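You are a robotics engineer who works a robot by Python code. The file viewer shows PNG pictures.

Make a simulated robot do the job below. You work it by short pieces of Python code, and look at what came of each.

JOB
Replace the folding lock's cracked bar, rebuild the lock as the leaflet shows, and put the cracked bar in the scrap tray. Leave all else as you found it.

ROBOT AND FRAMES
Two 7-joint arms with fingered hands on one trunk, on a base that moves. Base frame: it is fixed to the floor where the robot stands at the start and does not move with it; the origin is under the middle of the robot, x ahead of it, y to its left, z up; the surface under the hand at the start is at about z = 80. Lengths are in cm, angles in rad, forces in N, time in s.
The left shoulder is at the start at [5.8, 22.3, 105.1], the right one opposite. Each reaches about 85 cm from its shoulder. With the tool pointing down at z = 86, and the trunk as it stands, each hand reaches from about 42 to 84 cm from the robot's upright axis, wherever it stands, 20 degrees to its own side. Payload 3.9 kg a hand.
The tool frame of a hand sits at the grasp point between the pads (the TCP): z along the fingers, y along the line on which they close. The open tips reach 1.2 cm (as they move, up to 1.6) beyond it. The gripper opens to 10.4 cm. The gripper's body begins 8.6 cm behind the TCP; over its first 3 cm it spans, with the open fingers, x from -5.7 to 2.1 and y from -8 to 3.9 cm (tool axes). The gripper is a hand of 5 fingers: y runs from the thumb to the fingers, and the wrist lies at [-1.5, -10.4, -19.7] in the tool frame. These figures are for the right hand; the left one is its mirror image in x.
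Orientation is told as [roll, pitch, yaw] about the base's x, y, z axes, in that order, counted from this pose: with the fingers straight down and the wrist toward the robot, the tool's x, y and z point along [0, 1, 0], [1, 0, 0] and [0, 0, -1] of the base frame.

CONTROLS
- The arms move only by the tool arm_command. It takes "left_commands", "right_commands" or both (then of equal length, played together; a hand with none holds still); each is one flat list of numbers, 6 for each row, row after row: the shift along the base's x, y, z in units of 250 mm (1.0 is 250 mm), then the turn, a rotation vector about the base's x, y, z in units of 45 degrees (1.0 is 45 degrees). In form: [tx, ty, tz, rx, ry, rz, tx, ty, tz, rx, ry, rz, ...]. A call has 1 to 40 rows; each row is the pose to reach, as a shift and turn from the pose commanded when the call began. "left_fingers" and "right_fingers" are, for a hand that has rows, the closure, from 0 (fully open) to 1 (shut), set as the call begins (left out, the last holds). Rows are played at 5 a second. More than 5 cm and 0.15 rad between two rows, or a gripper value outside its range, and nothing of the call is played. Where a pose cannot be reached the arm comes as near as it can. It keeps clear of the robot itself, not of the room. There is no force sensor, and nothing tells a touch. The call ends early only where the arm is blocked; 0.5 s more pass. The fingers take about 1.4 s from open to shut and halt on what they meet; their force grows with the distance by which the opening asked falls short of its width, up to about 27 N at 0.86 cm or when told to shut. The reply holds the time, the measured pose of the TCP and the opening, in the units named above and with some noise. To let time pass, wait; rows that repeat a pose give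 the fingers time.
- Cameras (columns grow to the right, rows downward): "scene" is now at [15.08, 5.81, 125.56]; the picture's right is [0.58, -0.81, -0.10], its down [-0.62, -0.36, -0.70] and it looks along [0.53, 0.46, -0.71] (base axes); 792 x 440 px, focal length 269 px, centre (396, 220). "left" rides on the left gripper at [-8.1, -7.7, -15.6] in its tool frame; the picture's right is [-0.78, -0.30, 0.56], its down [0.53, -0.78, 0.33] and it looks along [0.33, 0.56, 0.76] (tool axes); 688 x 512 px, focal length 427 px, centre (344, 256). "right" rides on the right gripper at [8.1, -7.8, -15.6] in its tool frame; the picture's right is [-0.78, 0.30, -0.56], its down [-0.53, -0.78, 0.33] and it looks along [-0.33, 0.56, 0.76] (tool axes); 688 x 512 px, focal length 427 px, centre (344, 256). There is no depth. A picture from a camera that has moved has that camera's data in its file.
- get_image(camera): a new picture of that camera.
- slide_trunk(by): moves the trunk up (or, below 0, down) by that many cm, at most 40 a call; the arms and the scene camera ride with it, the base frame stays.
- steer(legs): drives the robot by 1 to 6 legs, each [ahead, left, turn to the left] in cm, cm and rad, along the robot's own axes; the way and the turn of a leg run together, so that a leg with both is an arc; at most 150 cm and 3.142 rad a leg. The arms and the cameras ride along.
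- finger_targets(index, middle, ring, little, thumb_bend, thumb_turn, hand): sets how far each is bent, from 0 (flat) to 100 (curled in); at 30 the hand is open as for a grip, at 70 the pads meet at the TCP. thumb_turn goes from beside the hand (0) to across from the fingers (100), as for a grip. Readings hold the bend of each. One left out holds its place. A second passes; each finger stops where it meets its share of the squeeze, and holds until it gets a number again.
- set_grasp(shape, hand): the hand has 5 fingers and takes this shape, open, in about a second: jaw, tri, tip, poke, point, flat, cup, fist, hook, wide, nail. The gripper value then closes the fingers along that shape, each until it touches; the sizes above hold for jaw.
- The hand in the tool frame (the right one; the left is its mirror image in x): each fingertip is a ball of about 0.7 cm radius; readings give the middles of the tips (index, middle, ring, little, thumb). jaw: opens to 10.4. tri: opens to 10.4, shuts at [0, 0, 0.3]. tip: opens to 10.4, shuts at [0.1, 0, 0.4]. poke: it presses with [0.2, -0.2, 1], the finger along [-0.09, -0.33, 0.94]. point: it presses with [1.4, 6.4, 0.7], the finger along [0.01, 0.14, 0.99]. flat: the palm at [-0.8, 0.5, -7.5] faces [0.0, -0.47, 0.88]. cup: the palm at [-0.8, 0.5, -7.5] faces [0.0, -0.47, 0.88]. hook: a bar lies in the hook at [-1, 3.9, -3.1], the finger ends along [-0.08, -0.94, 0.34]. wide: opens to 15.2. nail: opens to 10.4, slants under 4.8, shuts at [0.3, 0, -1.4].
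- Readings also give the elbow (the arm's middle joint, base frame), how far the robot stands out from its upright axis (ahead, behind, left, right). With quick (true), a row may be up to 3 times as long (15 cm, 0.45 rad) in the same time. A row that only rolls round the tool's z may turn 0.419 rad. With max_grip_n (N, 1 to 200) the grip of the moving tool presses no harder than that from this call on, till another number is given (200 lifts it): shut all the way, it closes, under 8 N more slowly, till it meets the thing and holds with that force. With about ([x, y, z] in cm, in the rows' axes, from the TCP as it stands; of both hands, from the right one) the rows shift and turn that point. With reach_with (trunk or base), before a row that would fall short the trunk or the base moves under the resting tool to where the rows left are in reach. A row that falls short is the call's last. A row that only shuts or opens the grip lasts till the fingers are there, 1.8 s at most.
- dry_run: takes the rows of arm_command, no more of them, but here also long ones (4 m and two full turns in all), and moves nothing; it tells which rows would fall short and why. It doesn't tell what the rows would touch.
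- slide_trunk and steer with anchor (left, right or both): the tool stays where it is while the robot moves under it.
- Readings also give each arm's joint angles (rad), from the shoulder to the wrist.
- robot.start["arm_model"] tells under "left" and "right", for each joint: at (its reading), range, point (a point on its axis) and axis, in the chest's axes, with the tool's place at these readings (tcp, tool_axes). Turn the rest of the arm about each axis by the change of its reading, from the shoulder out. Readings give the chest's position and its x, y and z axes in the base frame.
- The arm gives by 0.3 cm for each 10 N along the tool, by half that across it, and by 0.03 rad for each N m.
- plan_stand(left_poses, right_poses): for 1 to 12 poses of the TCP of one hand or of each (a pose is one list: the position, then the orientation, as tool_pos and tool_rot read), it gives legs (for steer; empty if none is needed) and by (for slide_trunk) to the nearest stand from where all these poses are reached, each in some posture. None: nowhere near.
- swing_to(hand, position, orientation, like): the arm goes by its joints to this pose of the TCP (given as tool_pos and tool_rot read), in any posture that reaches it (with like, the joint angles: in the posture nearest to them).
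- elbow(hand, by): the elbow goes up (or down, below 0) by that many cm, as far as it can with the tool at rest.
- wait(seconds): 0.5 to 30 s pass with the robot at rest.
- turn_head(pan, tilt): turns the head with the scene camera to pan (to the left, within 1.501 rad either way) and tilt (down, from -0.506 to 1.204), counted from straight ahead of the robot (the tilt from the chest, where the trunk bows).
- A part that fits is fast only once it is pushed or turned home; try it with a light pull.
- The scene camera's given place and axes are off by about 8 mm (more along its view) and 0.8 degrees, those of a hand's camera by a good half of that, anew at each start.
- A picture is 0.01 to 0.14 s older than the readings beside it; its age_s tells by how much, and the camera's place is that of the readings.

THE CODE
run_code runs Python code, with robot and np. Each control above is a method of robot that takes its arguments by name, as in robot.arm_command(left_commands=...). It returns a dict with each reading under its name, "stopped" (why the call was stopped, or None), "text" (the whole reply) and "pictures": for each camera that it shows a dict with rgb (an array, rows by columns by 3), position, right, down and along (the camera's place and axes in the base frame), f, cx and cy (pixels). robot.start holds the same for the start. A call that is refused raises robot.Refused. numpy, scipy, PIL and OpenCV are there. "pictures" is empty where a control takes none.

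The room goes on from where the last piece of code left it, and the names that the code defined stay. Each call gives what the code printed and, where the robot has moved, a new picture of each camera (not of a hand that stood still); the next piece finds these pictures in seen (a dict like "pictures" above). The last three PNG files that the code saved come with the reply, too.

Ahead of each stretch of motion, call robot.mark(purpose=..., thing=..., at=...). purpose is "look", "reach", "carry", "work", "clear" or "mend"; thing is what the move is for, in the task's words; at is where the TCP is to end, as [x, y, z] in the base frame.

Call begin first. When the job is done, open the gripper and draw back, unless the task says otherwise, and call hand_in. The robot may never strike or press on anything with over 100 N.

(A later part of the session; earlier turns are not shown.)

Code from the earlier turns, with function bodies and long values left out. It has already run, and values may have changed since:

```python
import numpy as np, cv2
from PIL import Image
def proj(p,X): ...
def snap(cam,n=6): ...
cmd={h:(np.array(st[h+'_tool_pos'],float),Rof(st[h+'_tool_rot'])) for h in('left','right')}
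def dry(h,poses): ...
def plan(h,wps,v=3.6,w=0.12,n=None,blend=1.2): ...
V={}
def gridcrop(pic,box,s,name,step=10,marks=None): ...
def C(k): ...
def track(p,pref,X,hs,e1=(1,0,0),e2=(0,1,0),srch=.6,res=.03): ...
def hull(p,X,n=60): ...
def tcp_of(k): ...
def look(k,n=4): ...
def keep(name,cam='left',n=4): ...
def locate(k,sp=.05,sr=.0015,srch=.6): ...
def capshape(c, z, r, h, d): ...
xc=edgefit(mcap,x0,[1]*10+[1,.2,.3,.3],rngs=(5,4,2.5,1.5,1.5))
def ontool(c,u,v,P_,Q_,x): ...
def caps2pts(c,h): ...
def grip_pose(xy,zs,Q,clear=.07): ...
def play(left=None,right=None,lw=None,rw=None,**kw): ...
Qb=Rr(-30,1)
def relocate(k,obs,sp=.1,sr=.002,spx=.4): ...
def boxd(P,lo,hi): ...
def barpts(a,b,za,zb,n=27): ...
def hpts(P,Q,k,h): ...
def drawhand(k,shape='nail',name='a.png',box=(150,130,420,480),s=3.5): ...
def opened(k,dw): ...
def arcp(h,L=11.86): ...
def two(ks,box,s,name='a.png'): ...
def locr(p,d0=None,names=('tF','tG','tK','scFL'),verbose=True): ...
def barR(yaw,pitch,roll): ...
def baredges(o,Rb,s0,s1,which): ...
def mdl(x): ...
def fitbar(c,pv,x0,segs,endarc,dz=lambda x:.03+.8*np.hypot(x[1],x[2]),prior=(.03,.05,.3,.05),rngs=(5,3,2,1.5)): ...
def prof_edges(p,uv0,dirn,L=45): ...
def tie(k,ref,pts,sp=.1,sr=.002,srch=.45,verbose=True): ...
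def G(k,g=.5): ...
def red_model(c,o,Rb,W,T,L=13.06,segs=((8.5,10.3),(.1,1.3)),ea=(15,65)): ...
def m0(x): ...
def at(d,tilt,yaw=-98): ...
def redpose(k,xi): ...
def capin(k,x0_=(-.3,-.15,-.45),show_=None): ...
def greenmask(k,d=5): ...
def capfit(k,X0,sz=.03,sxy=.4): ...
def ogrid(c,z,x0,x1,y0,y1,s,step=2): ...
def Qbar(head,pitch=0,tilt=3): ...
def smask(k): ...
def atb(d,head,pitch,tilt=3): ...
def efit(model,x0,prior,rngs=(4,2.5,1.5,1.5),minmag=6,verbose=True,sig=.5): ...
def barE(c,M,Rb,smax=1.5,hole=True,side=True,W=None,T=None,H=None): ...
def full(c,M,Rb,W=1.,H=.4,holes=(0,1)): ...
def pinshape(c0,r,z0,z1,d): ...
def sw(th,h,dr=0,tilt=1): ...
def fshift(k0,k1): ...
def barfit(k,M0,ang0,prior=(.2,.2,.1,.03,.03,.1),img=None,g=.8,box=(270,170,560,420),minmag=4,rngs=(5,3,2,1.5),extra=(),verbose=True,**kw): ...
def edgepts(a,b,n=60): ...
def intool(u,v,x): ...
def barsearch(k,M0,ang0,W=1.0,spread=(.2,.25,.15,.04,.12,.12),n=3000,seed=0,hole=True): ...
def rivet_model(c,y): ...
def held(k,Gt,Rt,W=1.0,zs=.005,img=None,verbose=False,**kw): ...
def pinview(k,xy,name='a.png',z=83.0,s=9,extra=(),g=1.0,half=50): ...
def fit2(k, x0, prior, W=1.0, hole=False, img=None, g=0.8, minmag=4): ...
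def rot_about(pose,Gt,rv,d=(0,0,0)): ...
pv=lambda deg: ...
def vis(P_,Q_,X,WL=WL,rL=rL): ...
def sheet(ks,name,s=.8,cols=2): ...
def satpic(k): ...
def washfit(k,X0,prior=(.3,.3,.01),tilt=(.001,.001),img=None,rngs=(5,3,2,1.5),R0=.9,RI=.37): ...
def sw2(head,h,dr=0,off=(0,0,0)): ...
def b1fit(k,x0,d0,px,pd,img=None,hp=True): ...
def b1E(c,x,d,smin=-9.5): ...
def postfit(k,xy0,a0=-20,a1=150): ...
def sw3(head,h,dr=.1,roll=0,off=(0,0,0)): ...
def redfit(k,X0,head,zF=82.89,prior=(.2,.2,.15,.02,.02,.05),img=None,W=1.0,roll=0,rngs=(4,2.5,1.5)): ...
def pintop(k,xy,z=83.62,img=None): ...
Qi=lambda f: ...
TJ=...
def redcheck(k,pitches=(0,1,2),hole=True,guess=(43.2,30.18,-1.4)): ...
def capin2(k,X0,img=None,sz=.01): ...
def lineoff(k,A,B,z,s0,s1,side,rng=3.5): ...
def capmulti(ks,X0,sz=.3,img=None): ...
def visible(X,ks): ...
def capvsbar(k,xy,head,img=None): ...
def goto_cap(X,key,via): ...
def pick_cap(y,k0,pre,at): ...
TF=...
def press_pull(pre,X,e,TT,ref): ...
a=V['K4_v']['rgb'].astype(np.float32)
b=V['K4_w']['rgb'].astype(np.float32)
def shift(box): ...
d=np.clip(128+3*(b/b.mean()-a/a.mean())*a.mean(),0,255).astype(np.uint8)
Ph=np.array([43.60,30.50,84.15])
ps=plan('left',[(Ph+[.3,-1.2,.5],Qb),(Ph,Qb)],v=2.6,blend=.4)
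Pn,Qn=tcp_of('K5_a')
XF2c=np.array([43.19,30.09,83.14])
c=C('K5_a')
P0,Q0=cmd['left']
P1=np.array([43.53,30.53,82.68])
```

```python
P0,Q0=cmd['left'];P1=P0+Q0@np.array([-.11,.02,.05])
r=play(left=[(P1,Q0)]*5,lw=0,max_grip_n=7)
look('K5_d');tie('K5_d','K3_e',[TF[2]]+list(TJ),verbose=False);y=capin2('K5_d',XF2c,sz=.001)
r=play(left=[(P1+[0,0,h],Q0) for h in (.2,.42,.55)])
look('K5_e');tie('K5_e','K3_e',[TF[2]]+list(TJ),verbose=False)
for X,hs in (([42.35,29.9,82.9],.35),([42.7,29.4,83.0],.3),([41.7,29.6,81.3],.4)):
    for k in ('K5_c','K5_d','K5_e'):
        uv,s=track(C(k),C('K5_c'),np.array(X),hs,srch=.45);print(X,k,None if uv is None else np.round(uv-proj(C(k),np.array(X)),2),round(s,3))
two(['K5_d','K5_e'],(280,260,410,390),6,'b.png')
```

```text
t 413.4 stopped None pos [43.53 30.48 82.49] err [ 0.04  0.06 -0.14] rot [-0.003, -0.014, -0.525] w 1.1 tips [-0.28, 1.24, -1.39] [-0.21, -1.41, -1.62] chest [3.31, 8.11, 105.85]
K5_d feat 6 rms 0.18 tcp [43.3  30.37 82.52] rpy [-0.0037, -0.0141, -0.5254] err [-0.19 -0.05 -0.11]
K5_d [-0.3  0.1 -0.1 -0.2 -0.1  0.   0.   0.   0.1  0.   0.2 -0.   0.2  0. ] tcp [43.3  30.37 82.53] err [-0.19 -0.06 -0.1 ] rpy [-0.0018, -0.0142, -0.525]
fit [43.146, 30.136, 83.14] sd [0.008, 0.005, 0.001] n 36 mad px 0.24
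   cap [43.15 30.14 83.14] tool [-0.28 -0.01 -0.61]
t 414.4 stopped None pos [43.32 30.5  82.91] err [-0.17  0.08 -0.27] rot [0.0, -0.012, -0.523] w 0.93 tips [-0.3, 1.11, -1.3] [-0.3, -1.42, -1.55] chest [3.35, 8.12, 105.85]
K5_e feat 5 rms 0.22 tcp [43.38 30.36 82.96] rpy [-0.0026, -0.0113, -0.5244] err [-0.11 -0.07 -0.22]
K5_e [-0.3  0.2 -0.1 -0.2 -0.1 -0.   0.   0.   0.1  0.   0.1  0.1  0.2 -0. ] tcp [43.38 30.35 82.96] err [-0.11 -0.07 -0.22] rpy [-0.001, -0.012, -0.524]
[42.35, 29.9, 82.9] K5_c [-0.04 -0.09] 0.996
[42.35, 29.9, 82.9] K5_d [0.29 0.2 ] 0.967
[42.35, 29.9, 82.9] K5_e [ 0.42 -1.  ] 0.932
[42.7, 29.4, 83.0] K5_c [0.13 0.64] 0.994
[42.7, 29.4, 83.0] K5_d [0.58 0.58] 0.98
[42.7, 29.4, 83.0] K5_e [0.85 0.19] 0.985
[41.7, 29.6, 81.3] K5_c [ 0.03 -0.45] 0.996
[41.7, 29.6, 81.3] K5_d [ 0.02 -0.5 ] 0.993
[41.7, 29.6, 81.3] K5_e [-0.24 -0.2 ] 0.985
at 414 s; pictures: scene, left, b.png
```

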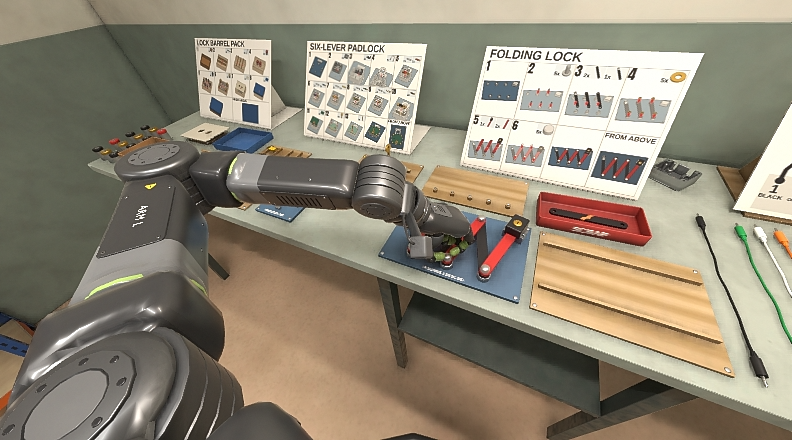

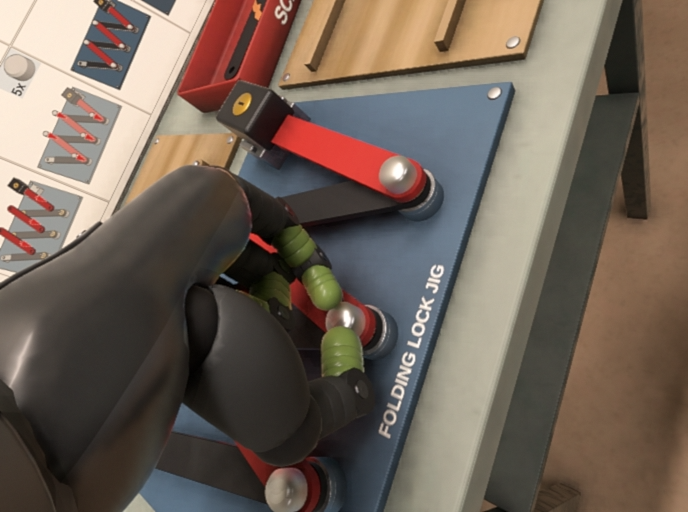

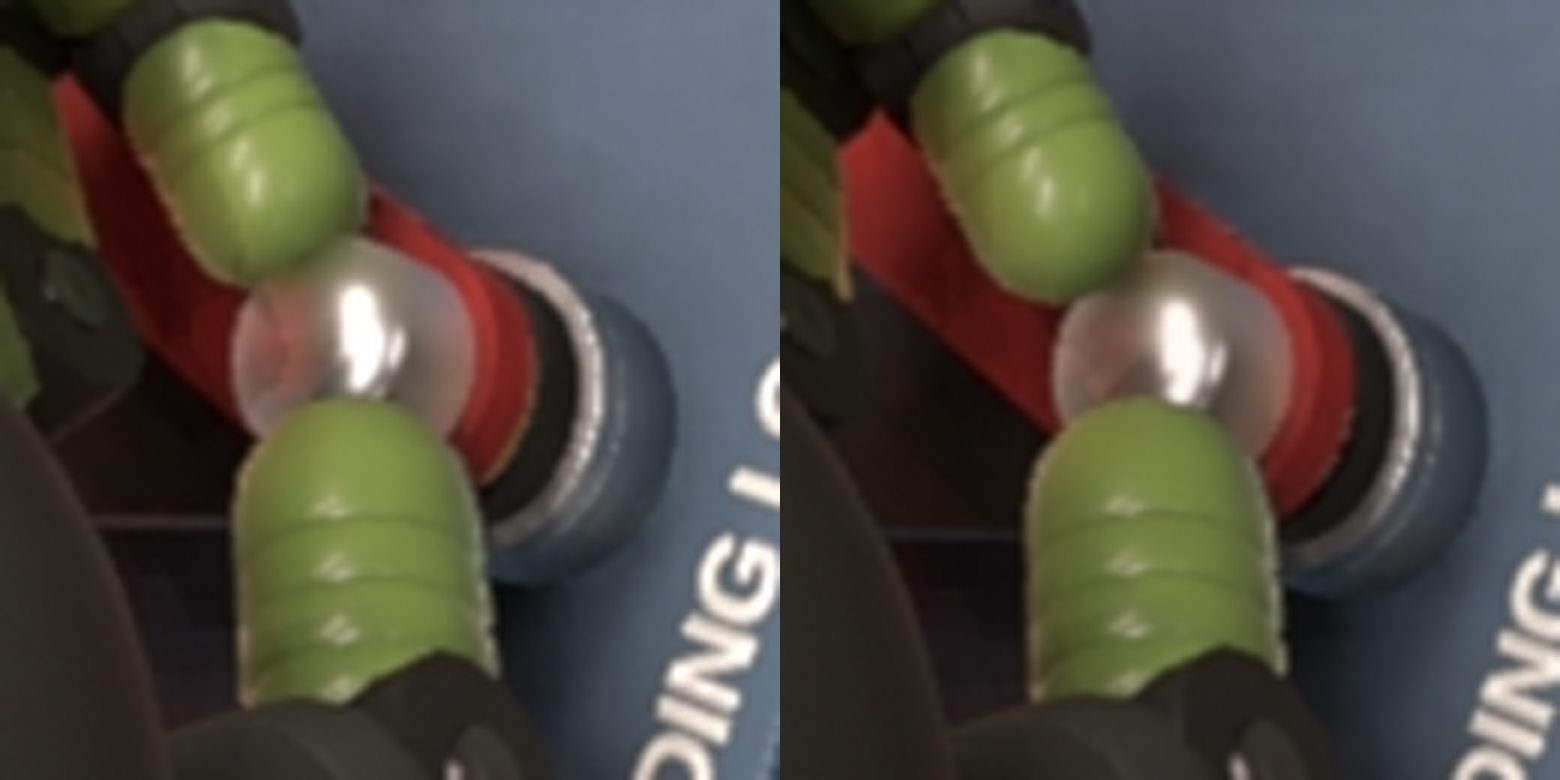

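```python
robot.mark(purpose='clear',thing='cap',at=[43.4,30.4,84.3])
P0,Q0=cmd['left']
r=play(left=[(P0,Q0)]*1,lw=2.4)
XF1=np.array([41.28,37.08,83.14]);WANT=np.array([-.22,-.03,-.6])
Pt=XF1-Qb@WANT+[.17,.1,.15]
robot.mark(purpose='reach',thing='cap',at=[float(v) for v in Pt-[.17,.1,.15]])
ps=plan('left',[(P0+[0,.1,1.5],Qb),(Pt+[.3,-1.2,2.1],Qb),(Pt+[0,0,1.1],Qb)],v=2.6,blend=.5);print(np.array([p for p,_ in ps]))
r=play(left=ps);look('K6_a');tie('K6_a','K5_c',list(TJ));y=capin2('K6_a',XF1,sz=.3);y=capin2('K6_a',XF1,'a.png',sz=.001)
```

```text
t 416.0 stopped None pos [43.41 30.4  82.96] err [-0.08 -0.02 -0.22] rot [-0.001, -0.011, -0.524] w 2.26 tips [-0.16, 1.91, -1.31] [-0.17, -2.03, -1.51] chest [3.33, 8.11, 105.85]
[[43.49 30.46 83.67]
 [43.35 31.03 84.65]
 [42.68 33.38 84.74]
 [42.01 35.76 84.74]
 [41.69 36.97 84.1 ]
 [41.6  37.35 83.79]]
t 418.3 stopped None pos [41.4  37.17 83.73] err [-0.2  -0.18 -0.06] rot [-0.001, -0.012, -0.525] w 2.27 tips [-0.16, 1.91, -1.31] [-0.17, -2.03, -1.51] chest [3.3, 8.13, 105.85]
K6_a feat 8 rms 0.12 tcp [41.46 37.24 83.75] rpy [0.0001, -0.0128, -0.5253] err [-0.13 -0.11 -0.04]
   [40.15 33.4  80.78] [-0.8 -0.4] 0.691
   [40.55 31.9  80.78] [-0.1 -0.2] 0.888
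   [41.   30.2  80.78] [ 0.1 -0.1] 0.989
   [41.5  28.3  80.78] [0.1 0. ] 0.991
   [42.   26.4  80.78] [0.2 0. ] 0.984
   [44.61 16.74 80.82] None 0
K6_a [ 0.1  0.1 -0.   0.1 -0.  -0.1 -0.1 -0. ] tcp [41.46 37.25 83.75] err [-0.13 -0.1  -0.04] rpy [-0.0024, -0.0123, -0.525]
fit [41.158, 37.071, 83.307] sd [0.03, 0.007, 0.042] n 49 mad px 0.08
   cap [41.16 37.07 83.31] tool [-0.31 -0.18  0.44]
fit [41.275, 37.092, 83.14] sd [0.004, 0.005, 0.001] n 50 mad px 0.19
   cap [41.27 37.09 83.14] tool [-0.23 -0.09  0.61]
at 418 s; pictures: scene, left, a.png
```

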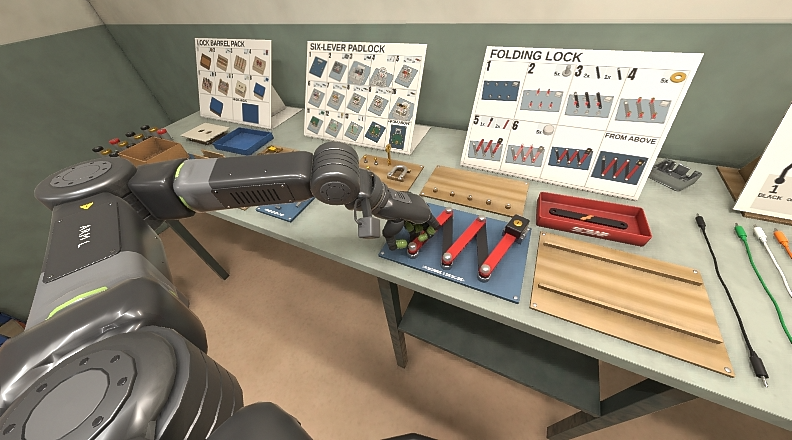

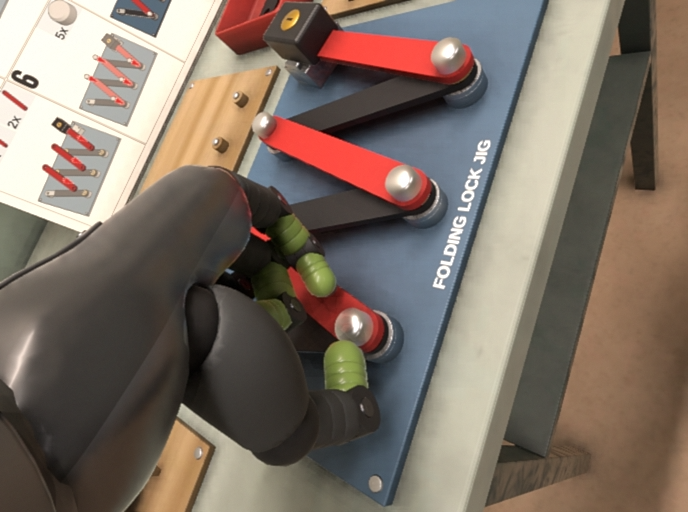

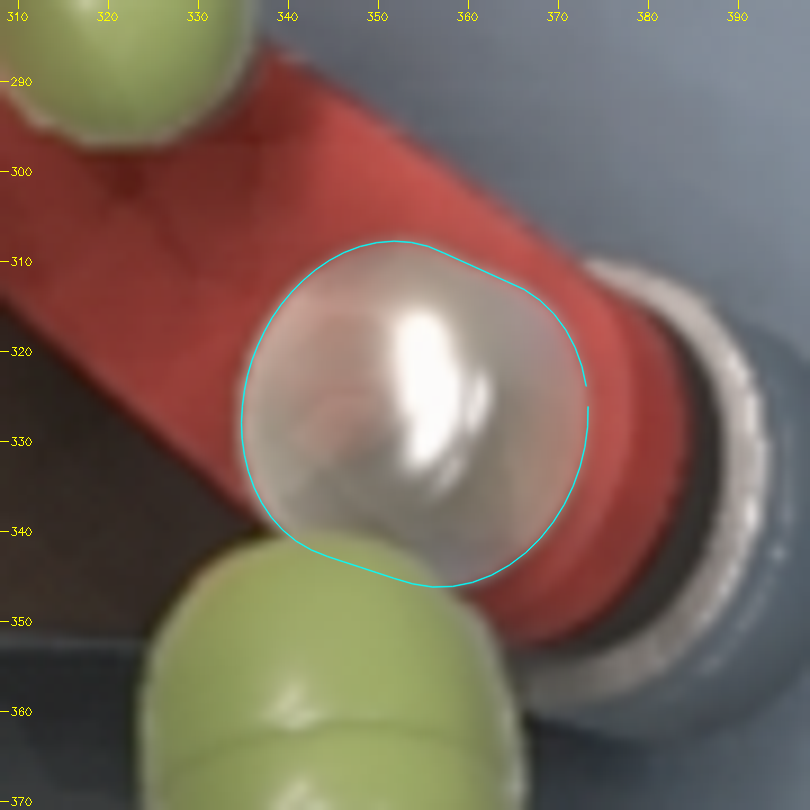

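```python
TK=[(np.array([41.,30.2,80.78]),.45),(np.array([41.5,28.3,80.78]),.5),(np.array([42.,26.4,80.78]),.55),(np.array([39.8,36.8,81.3]),.4)]
Pn,Qn=tcp_of('K6_a');t=Qn.T@(y-Pn);P0,Q0=cmd['left'];d=Q0@(t-WANT)+[0,0,.05]
r=play(left=[(P0+d*np.array([g,g,f]),Q0) for g,f in ((.8,.4),(1,.8),(1,1))])
look('K6_b');tie('K6_b','K6_a',TK,verbose=False);y=capin2('K6_b',XF1,sz=.001)
Pn,Qn=tcp_of('K6_b');e=Qn.T@(y-Pn)-WANT;assert np.abs(e).max()<.25
P0,Q0=cmd['left'];P1=P0+Q0@(e*np.array([.8,.5,.8]))
robot.mark(purpose='work',thing='cap',at=[41.45,37.25,83.0])
r=play(left=[(P1,Q0)]*5,lw=0,max_grip_n=7)
look('K6_c');tie('K6_c','K6_b',TK,verbose=False);y=capin2('K6_c',XF1,sz=.001)
r=play(left=[(P1+[0,0,h],Q0) for h in (.2,.42,.52)])
look('K6_d');tie('K6_d','K6_b',TK,verbose=False)
for X,hs in (([40.45,36.9,82.9],.35),([40.8,36.4,83.0],.3),([39.8,36.6,81.3],.4)):
    for k in ('K6_b','K6_c','K6_d'):
        uv,s=track(C(k),C('K6_b'),np.array(X),hs,srch=.45);print(X,k,None if uv is None else np.round(uv-proj(C(k),np.array(X)),2),round(s,3))
two(['K6_c','K6_d'],(280,260,410,390),6,'b.png')
```

```text
t 419.3 stopped None pos [41.34 37.24 82.64] err [-0.22 -0.12  0.01] rot [-0.001, -0.012, -0.525] w 2.27 tips [-0.16, 1.91, -1.31] [-0.17, -2.03, -1.51] chest [3.29, 8.13, 105.85]
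K6_b feat 8 rms 0.12 tcp [41.39 37.18 82.57] rpy [0.0001, -0.012, -0.5251] err [-0.17 -0.18 -0.06]
K6_b [ 0.2 -0.1  0.1 -0.  -0.1  0.1 -0.1 -0. ] tcp [41.38 37.2  82.61] err [-0.18 -0.16 -0.02] rpy [-0.001, -0.0124, -0.5263]
fit [41.308, 37.12, 83.14] sd [0.006, 0.005, 0.001] n 55 mad px 0.29
   cap [41.31 37.12 83.14] tool [-0.11 -0.01 -0.53]
t 421.5 stopped None pos [41.56 37.28 82.7 ] err [-0.05 -0.15  0.12] rot [0.0, -0.014, -0.525] w 1.02 tips [-0.35, 1.09, -1.22] [-0.37, -1.74, -1.37] chest [3.28, 8.11, 105.85]
K6_c feat 8 rms 0.11 tcp [41.51 37.25 82.63] rpy [0.0006, -0.015, -0.5253] err [-0.1  -0.19  0.06]
K6_c [-0.1  0.3 -0.   0.   0.1 -0.1  0.  -0.1] tcp [41.52 37.25 82.62] err [-0.09 -0.19  0.04] rpy [-0.0005, -0.0144, -0.5253]
fit [41.355, 37.1, 83.14] sd [0.007, 0.005, 0.001] n 38 mad px 0.18
   cap [41.36 37.1  83.14] tool [-0.21 -0.06 -0.52]
t 422.8 stopped None pos [41.45 37.16 82.89] err [-0.16 -0.27 -0.21] rot [-0.003, -0.012, -0.525] w 0.86 tips [-0.32, 1.14, -1.3] [-0.23, -1.54, -1.49] chest [3.31, 8.14, 105.85]
K6_d feat 7 rms 0.12 tcp [41.44 37.19 82.89] rpy [-0.0003, -0.0126, -0.5252] err [-0.17 -0.25 -0.2 ]
K6_d [-0.1  0.1 -0.  -0.   0.1 -0.  -0.  -0. ] tcp [41.44 37.21 82.9 ] err [-0.17 -0.23 -0.19] rpy [-0.0027, -0.0124, -0.526]
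[40.45, 36.9, 82.9] K6_b [ 0.01 -0.3 ] 0.995
[40.45, 36.9, 82.9] K6_c [-0.26 -1.71] 0.975
[40.45, 36.9, 82.9] K6_d [-2.77 -2.43] 0.945
[40.8, 36.4, 83.0] K6_b [0.07 0.55] 0.993
[40.8, 36.4, 83.0] K6_c [-0.58 -0.16] 0.979
[40.8, 36.4, 83.0] K6_d [-2.97 -1.12] 0.984
[39.8, 36.6, 81.3] K6_b [ 0.03 -0.02] 1.0
[39.8, 36.6, 81.3] K6_c [ 0.19 -0.62] 0.995
[39.8, 36.6, 81.3] K6_d [ 0.18 -0.92] 0.995
at 423 s; pictures: scene, left, b.png
```

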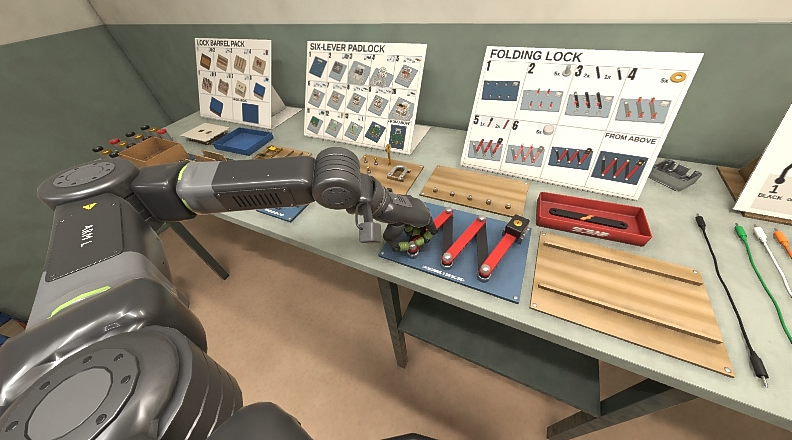

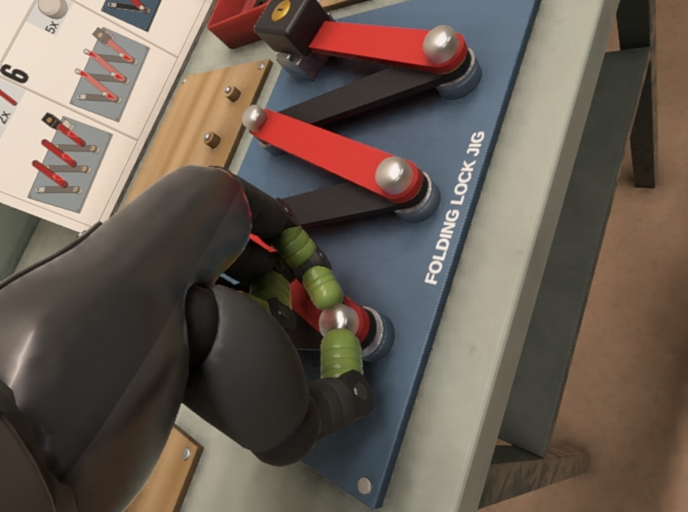

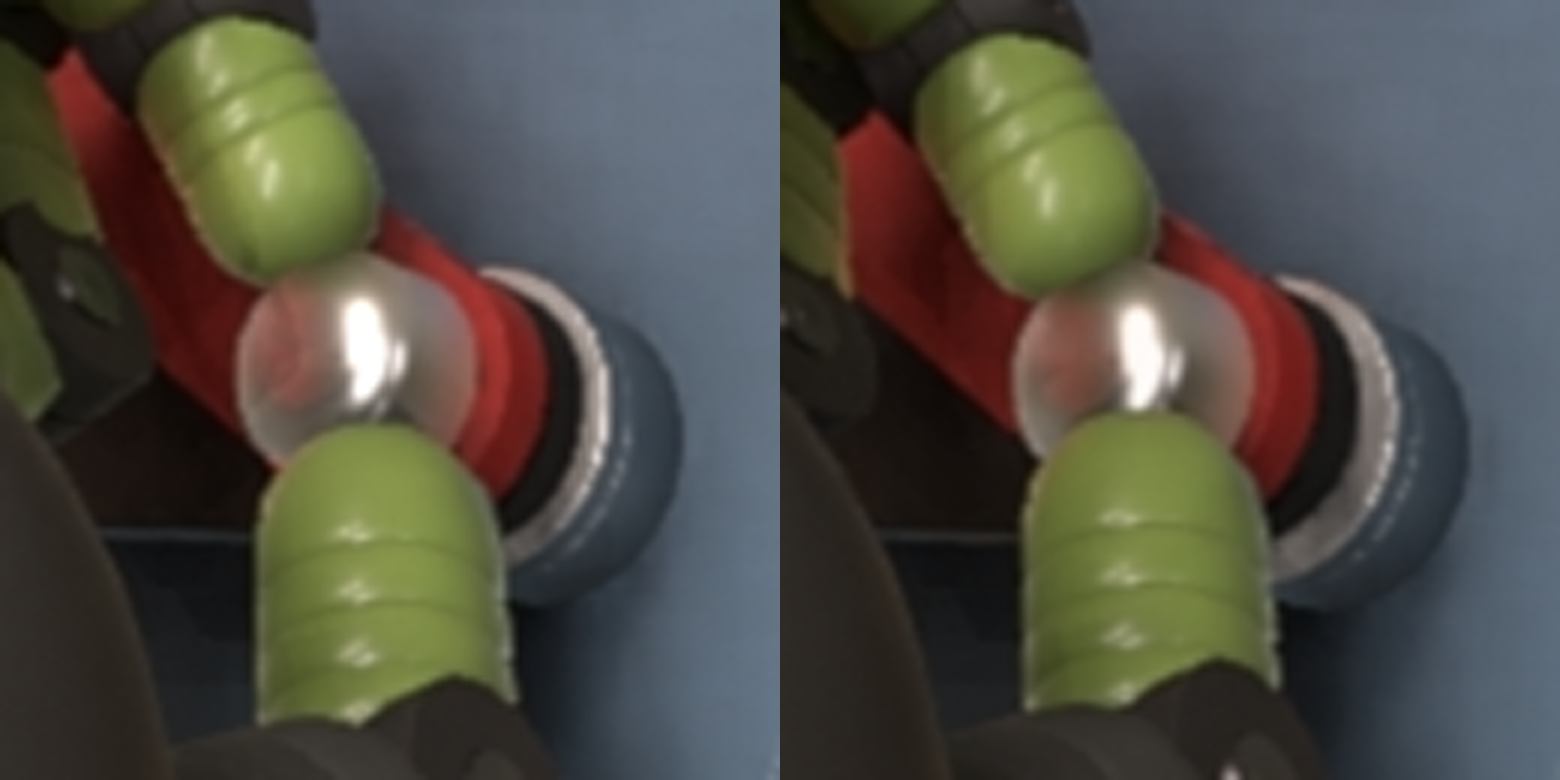

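```python
P0,Q0=cmd['left']
r=play(left=[(P0+[0,0,-h],Q0) for h in (.2,.35)])
robot.mark(purpose='clear',thing='folding lock',at=[39,49,95])
P0,Q0=cmd['left']
r=play(left=[(P0,Q0)]*2+[(P0+[0,0,h],Q0) for h in (.3,1.0,2.2)],lw=2.6)
P0,Q0=cmd['left']
ps=plan('left',[(P0+[-.3,.6,3.5],Qb),(np.array([39,49,95.]),Qb)],v=3.4,blend=1.2)
print(dry('left',ps) if False else len(ps))
r=play(left=ps,lw=10.4,max_grip_n=200)
keep('END',n=6);ps_=snap('scene',8)
Image.fromarray(np.clip(ps_['rgb'][170:320,360:670],0,255).astype(np.uint8)).resize((1550,750),Image.LANCZOS).save('a.png')
Image.fromarray(np.clip(V['END']['rgb'][0:400,250:620],0,255).astype(np.uint8)).resize((1110,1200),Image.LANCZOS).save('b.png')
```

```text
t 423.6 stopped None pos [41.51 37.23 82.64] err [-0.1  -0.2  -0.11] rot [0.0, -0.013, -0.526] w 0.86 tips [-0.32, 1.14, -1.3] [-0.21, -1.37, -1.52] chest [3.29, 8.11, 105.86]
t 426.0 stopped None pos [41.49 37.21 84.84] err [-0.12 -0.22 -0.11] rot [-0.003, -0.015, -0.525] w 2.76 tips [-0.22, 2.17, -1.43] [-0.16, -2.06, -1.49] chest [3.3, 8.13, 105.85]
7
t 427.7 stopped None pos [38.99 48.91 94.7 ] err [-0.01 -0.09 -0.3 ] rot [-0.002, -0.016, -0.524] w 9.94 tips [0.0, 5.62, 0.32] [0.02, -5.96, 0.18] chest [3.2, 8.16, 105.81]
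at 428 s; pictures: scene, left, a.png, b.png
```

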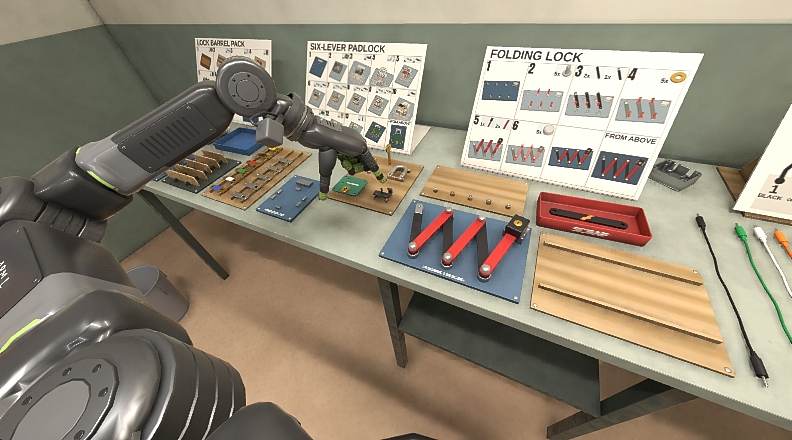

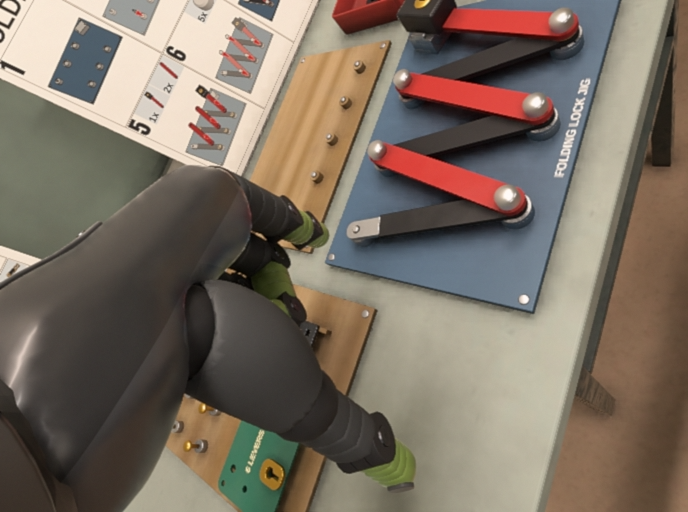

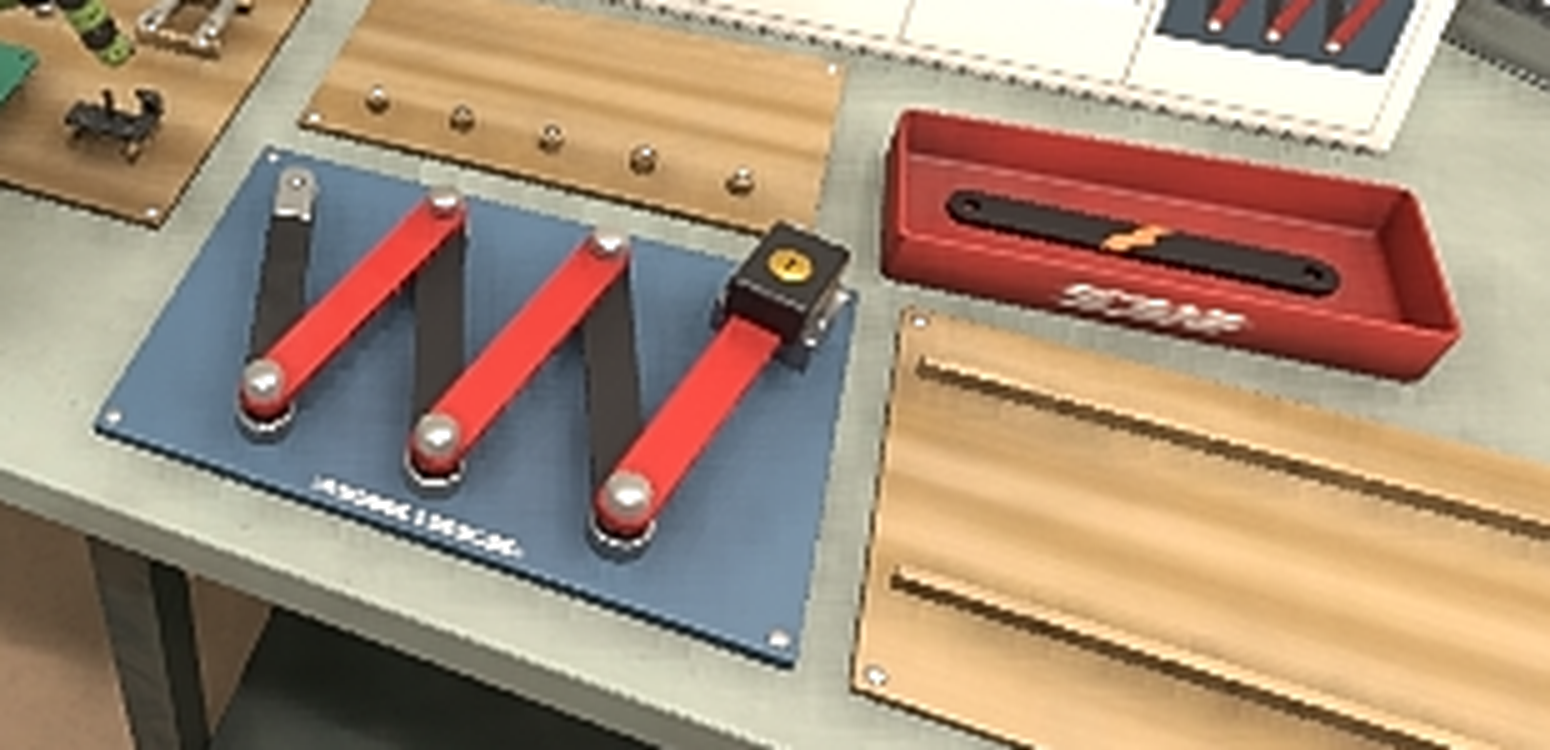

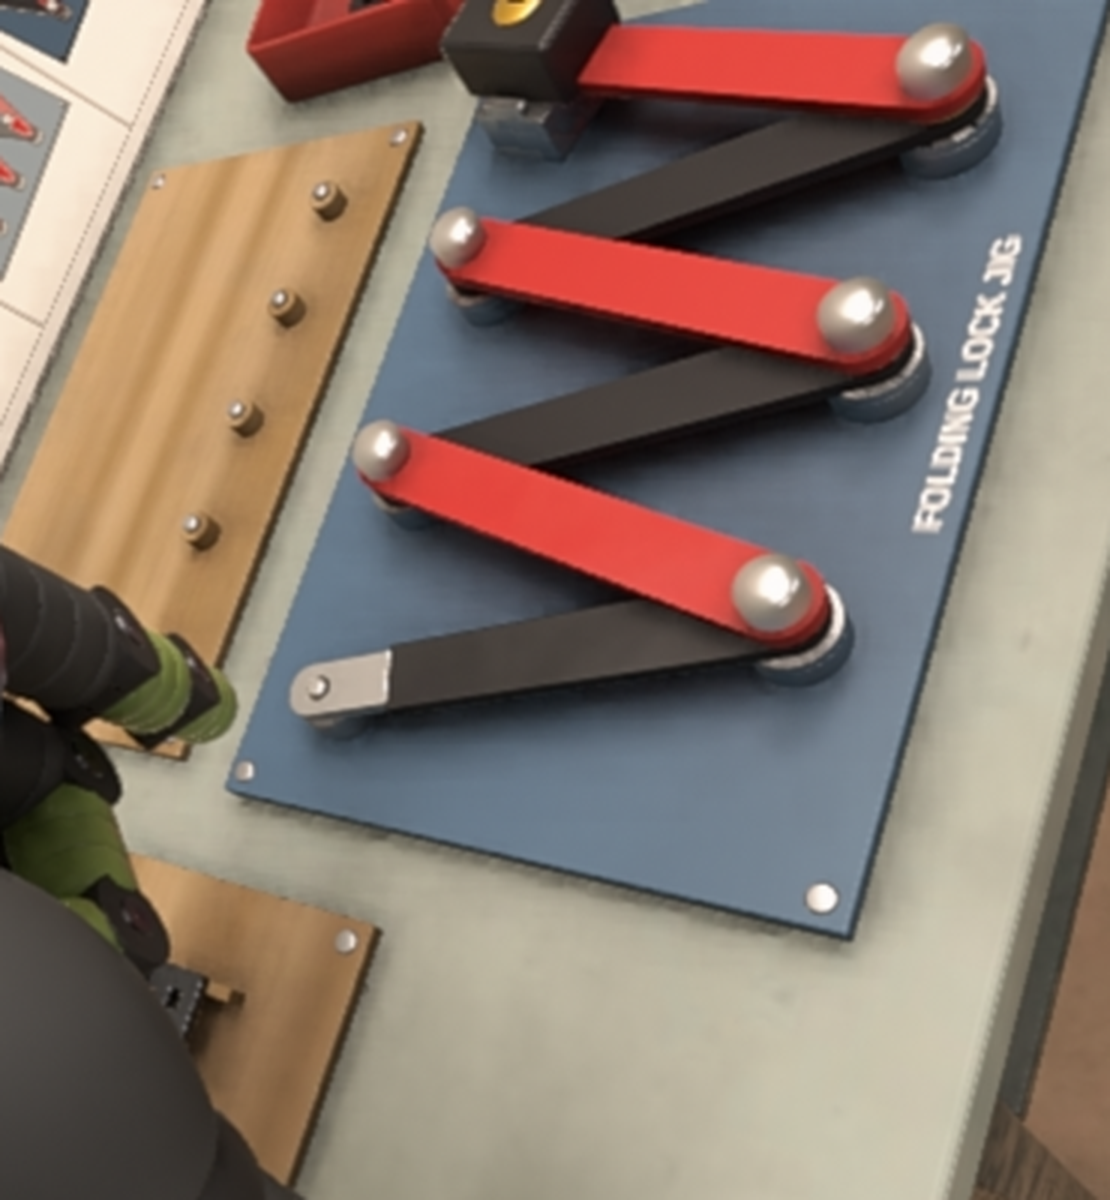

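```python
locate('END')
for nm,X in (('F1',[41.29,37.12]),('B1',[54.30,36.81]),('F2',[43.18,30.16]),('B2',[56.25,29.88]),('F3',[45.07,23.16])):
    y=capfit('END',np.r_[X,83.14],.001);print(nm,y,np.round(y[:2]-X,2))
s0=robot.start['pictures']['scene'];print(s0['position'],s0['along'])
Image.fromarray(s0['rgb']).resize((1584,880),Image.LANCZOS).save('a.png')
Image.fromarray(np.clip(ps_['rgb'],0,255).astype(np.uint8)).resize((1584,880),Image.LANCZOS).save('b.png')
```

```text
END feat 11 rms 0.11 tcp [39.04 48.96 94.71] rpy [-0.0013, -0.0166, -0.5257] err [ 0.04 -0.04 -0.29]
fit [41.294, 37.127, 83.14] sd [0.005, 0.005, 0.001] n 56 mad px 0.12
F1 [41.29 37.13 83.14] [0.   0.01]
fit [54.327, 36.882, 83.14] sd [0.011, 0.009, 0.001] n 45 mad px 0.16
B1 [54.33 36.88 83.14] [0.03 0.07]
fit [43.161, 30.117, 83.14] sd [0.005, 0.006, 0.001] n 53 mad px 0.12
F2 [43.16 30.12 83.14] [-0.02 -0.04]
fit [56.233, 29.833, 83.14] sd [0.01, 0.008, 0.001] n 55 mad px 0.13
B2 [56.23 29.83 83.14] [-0.02 -0.05]
fit [44.993, 23.172, 83.14] sd [0.006, 0.008, 0.001] n 52 mad px 0.16
F3 [44.99 23.17 83.14] [-0.08  0.01]
[ 15.08   5.81 125.56] [ 0.53  0.46 -0.71]
at 428 s; pictures: a.png, b.png
```

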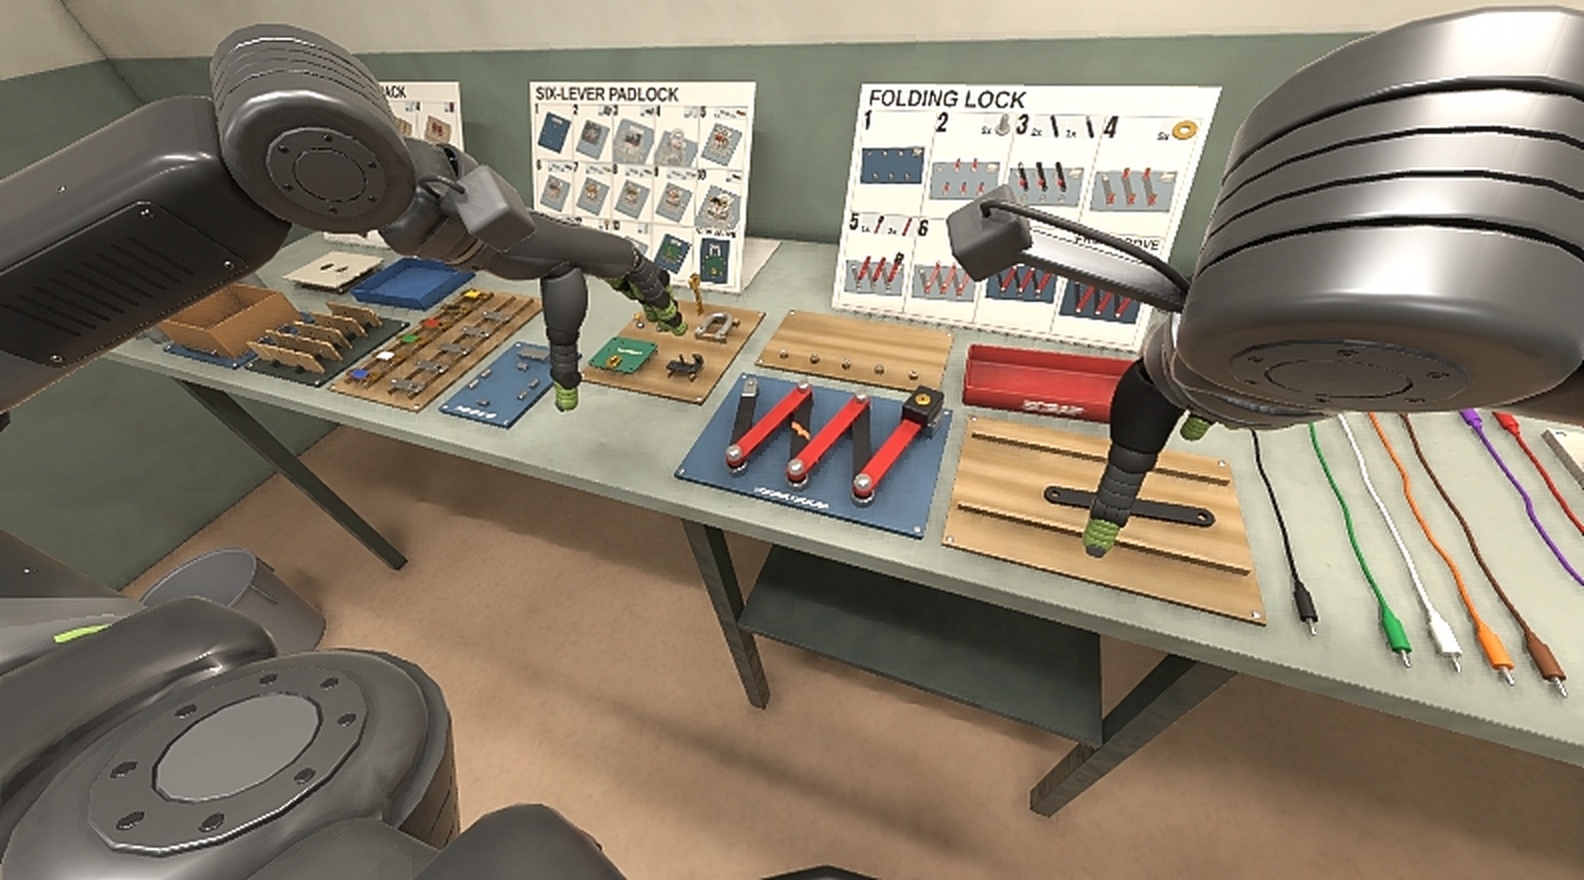

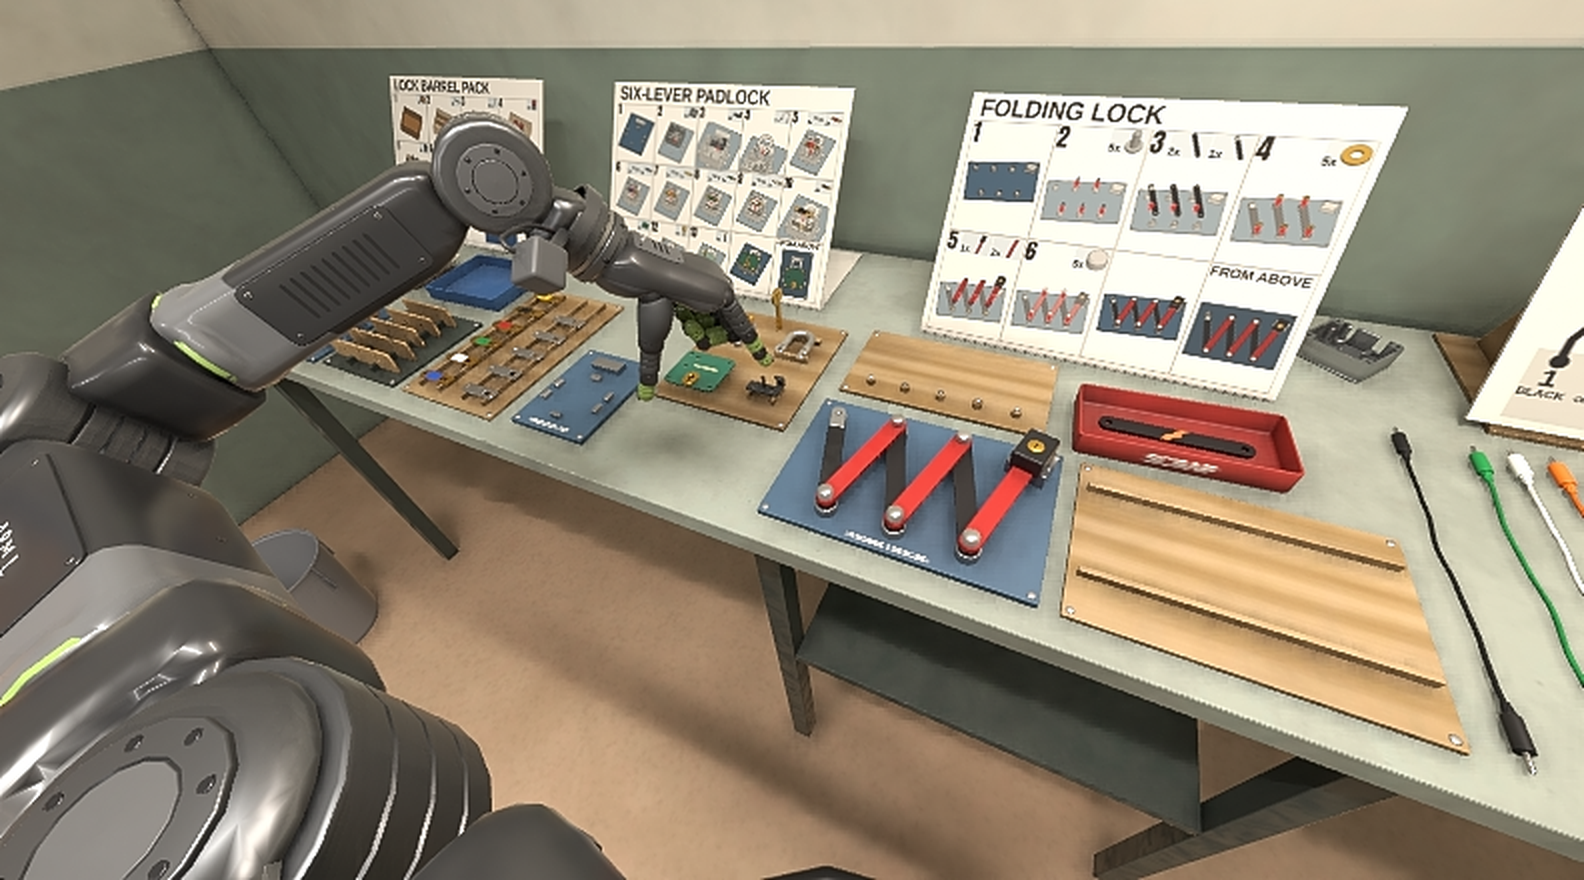

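```python
robot.mark(purpose='clear',thing='folding lock',at=[46.6,-21,95.6])
r=robot.set_grasp(shape='jaw',hand='right');print(r['stopped'],r['right_grip_width'],r['right_tool_pos'],r['left_grip_width'],r['left_tool_pos'])
```

```text
None 9.51 [46.57, -20.86, 95.75] 9.94 [38.99, 48.89, 94.67]
at 429 s; pictures: scene, right
```

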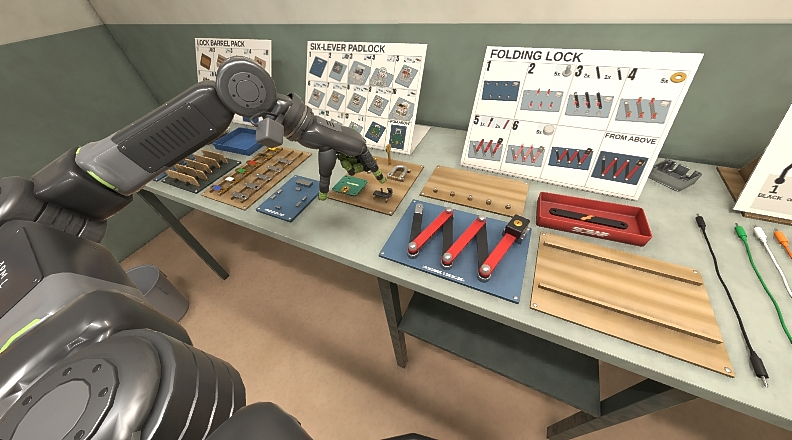

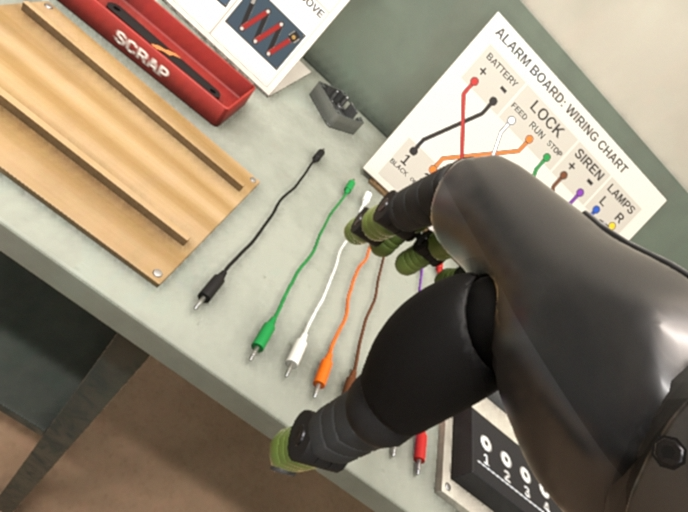

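Request:
hand_in()

```text
Handed in.
```

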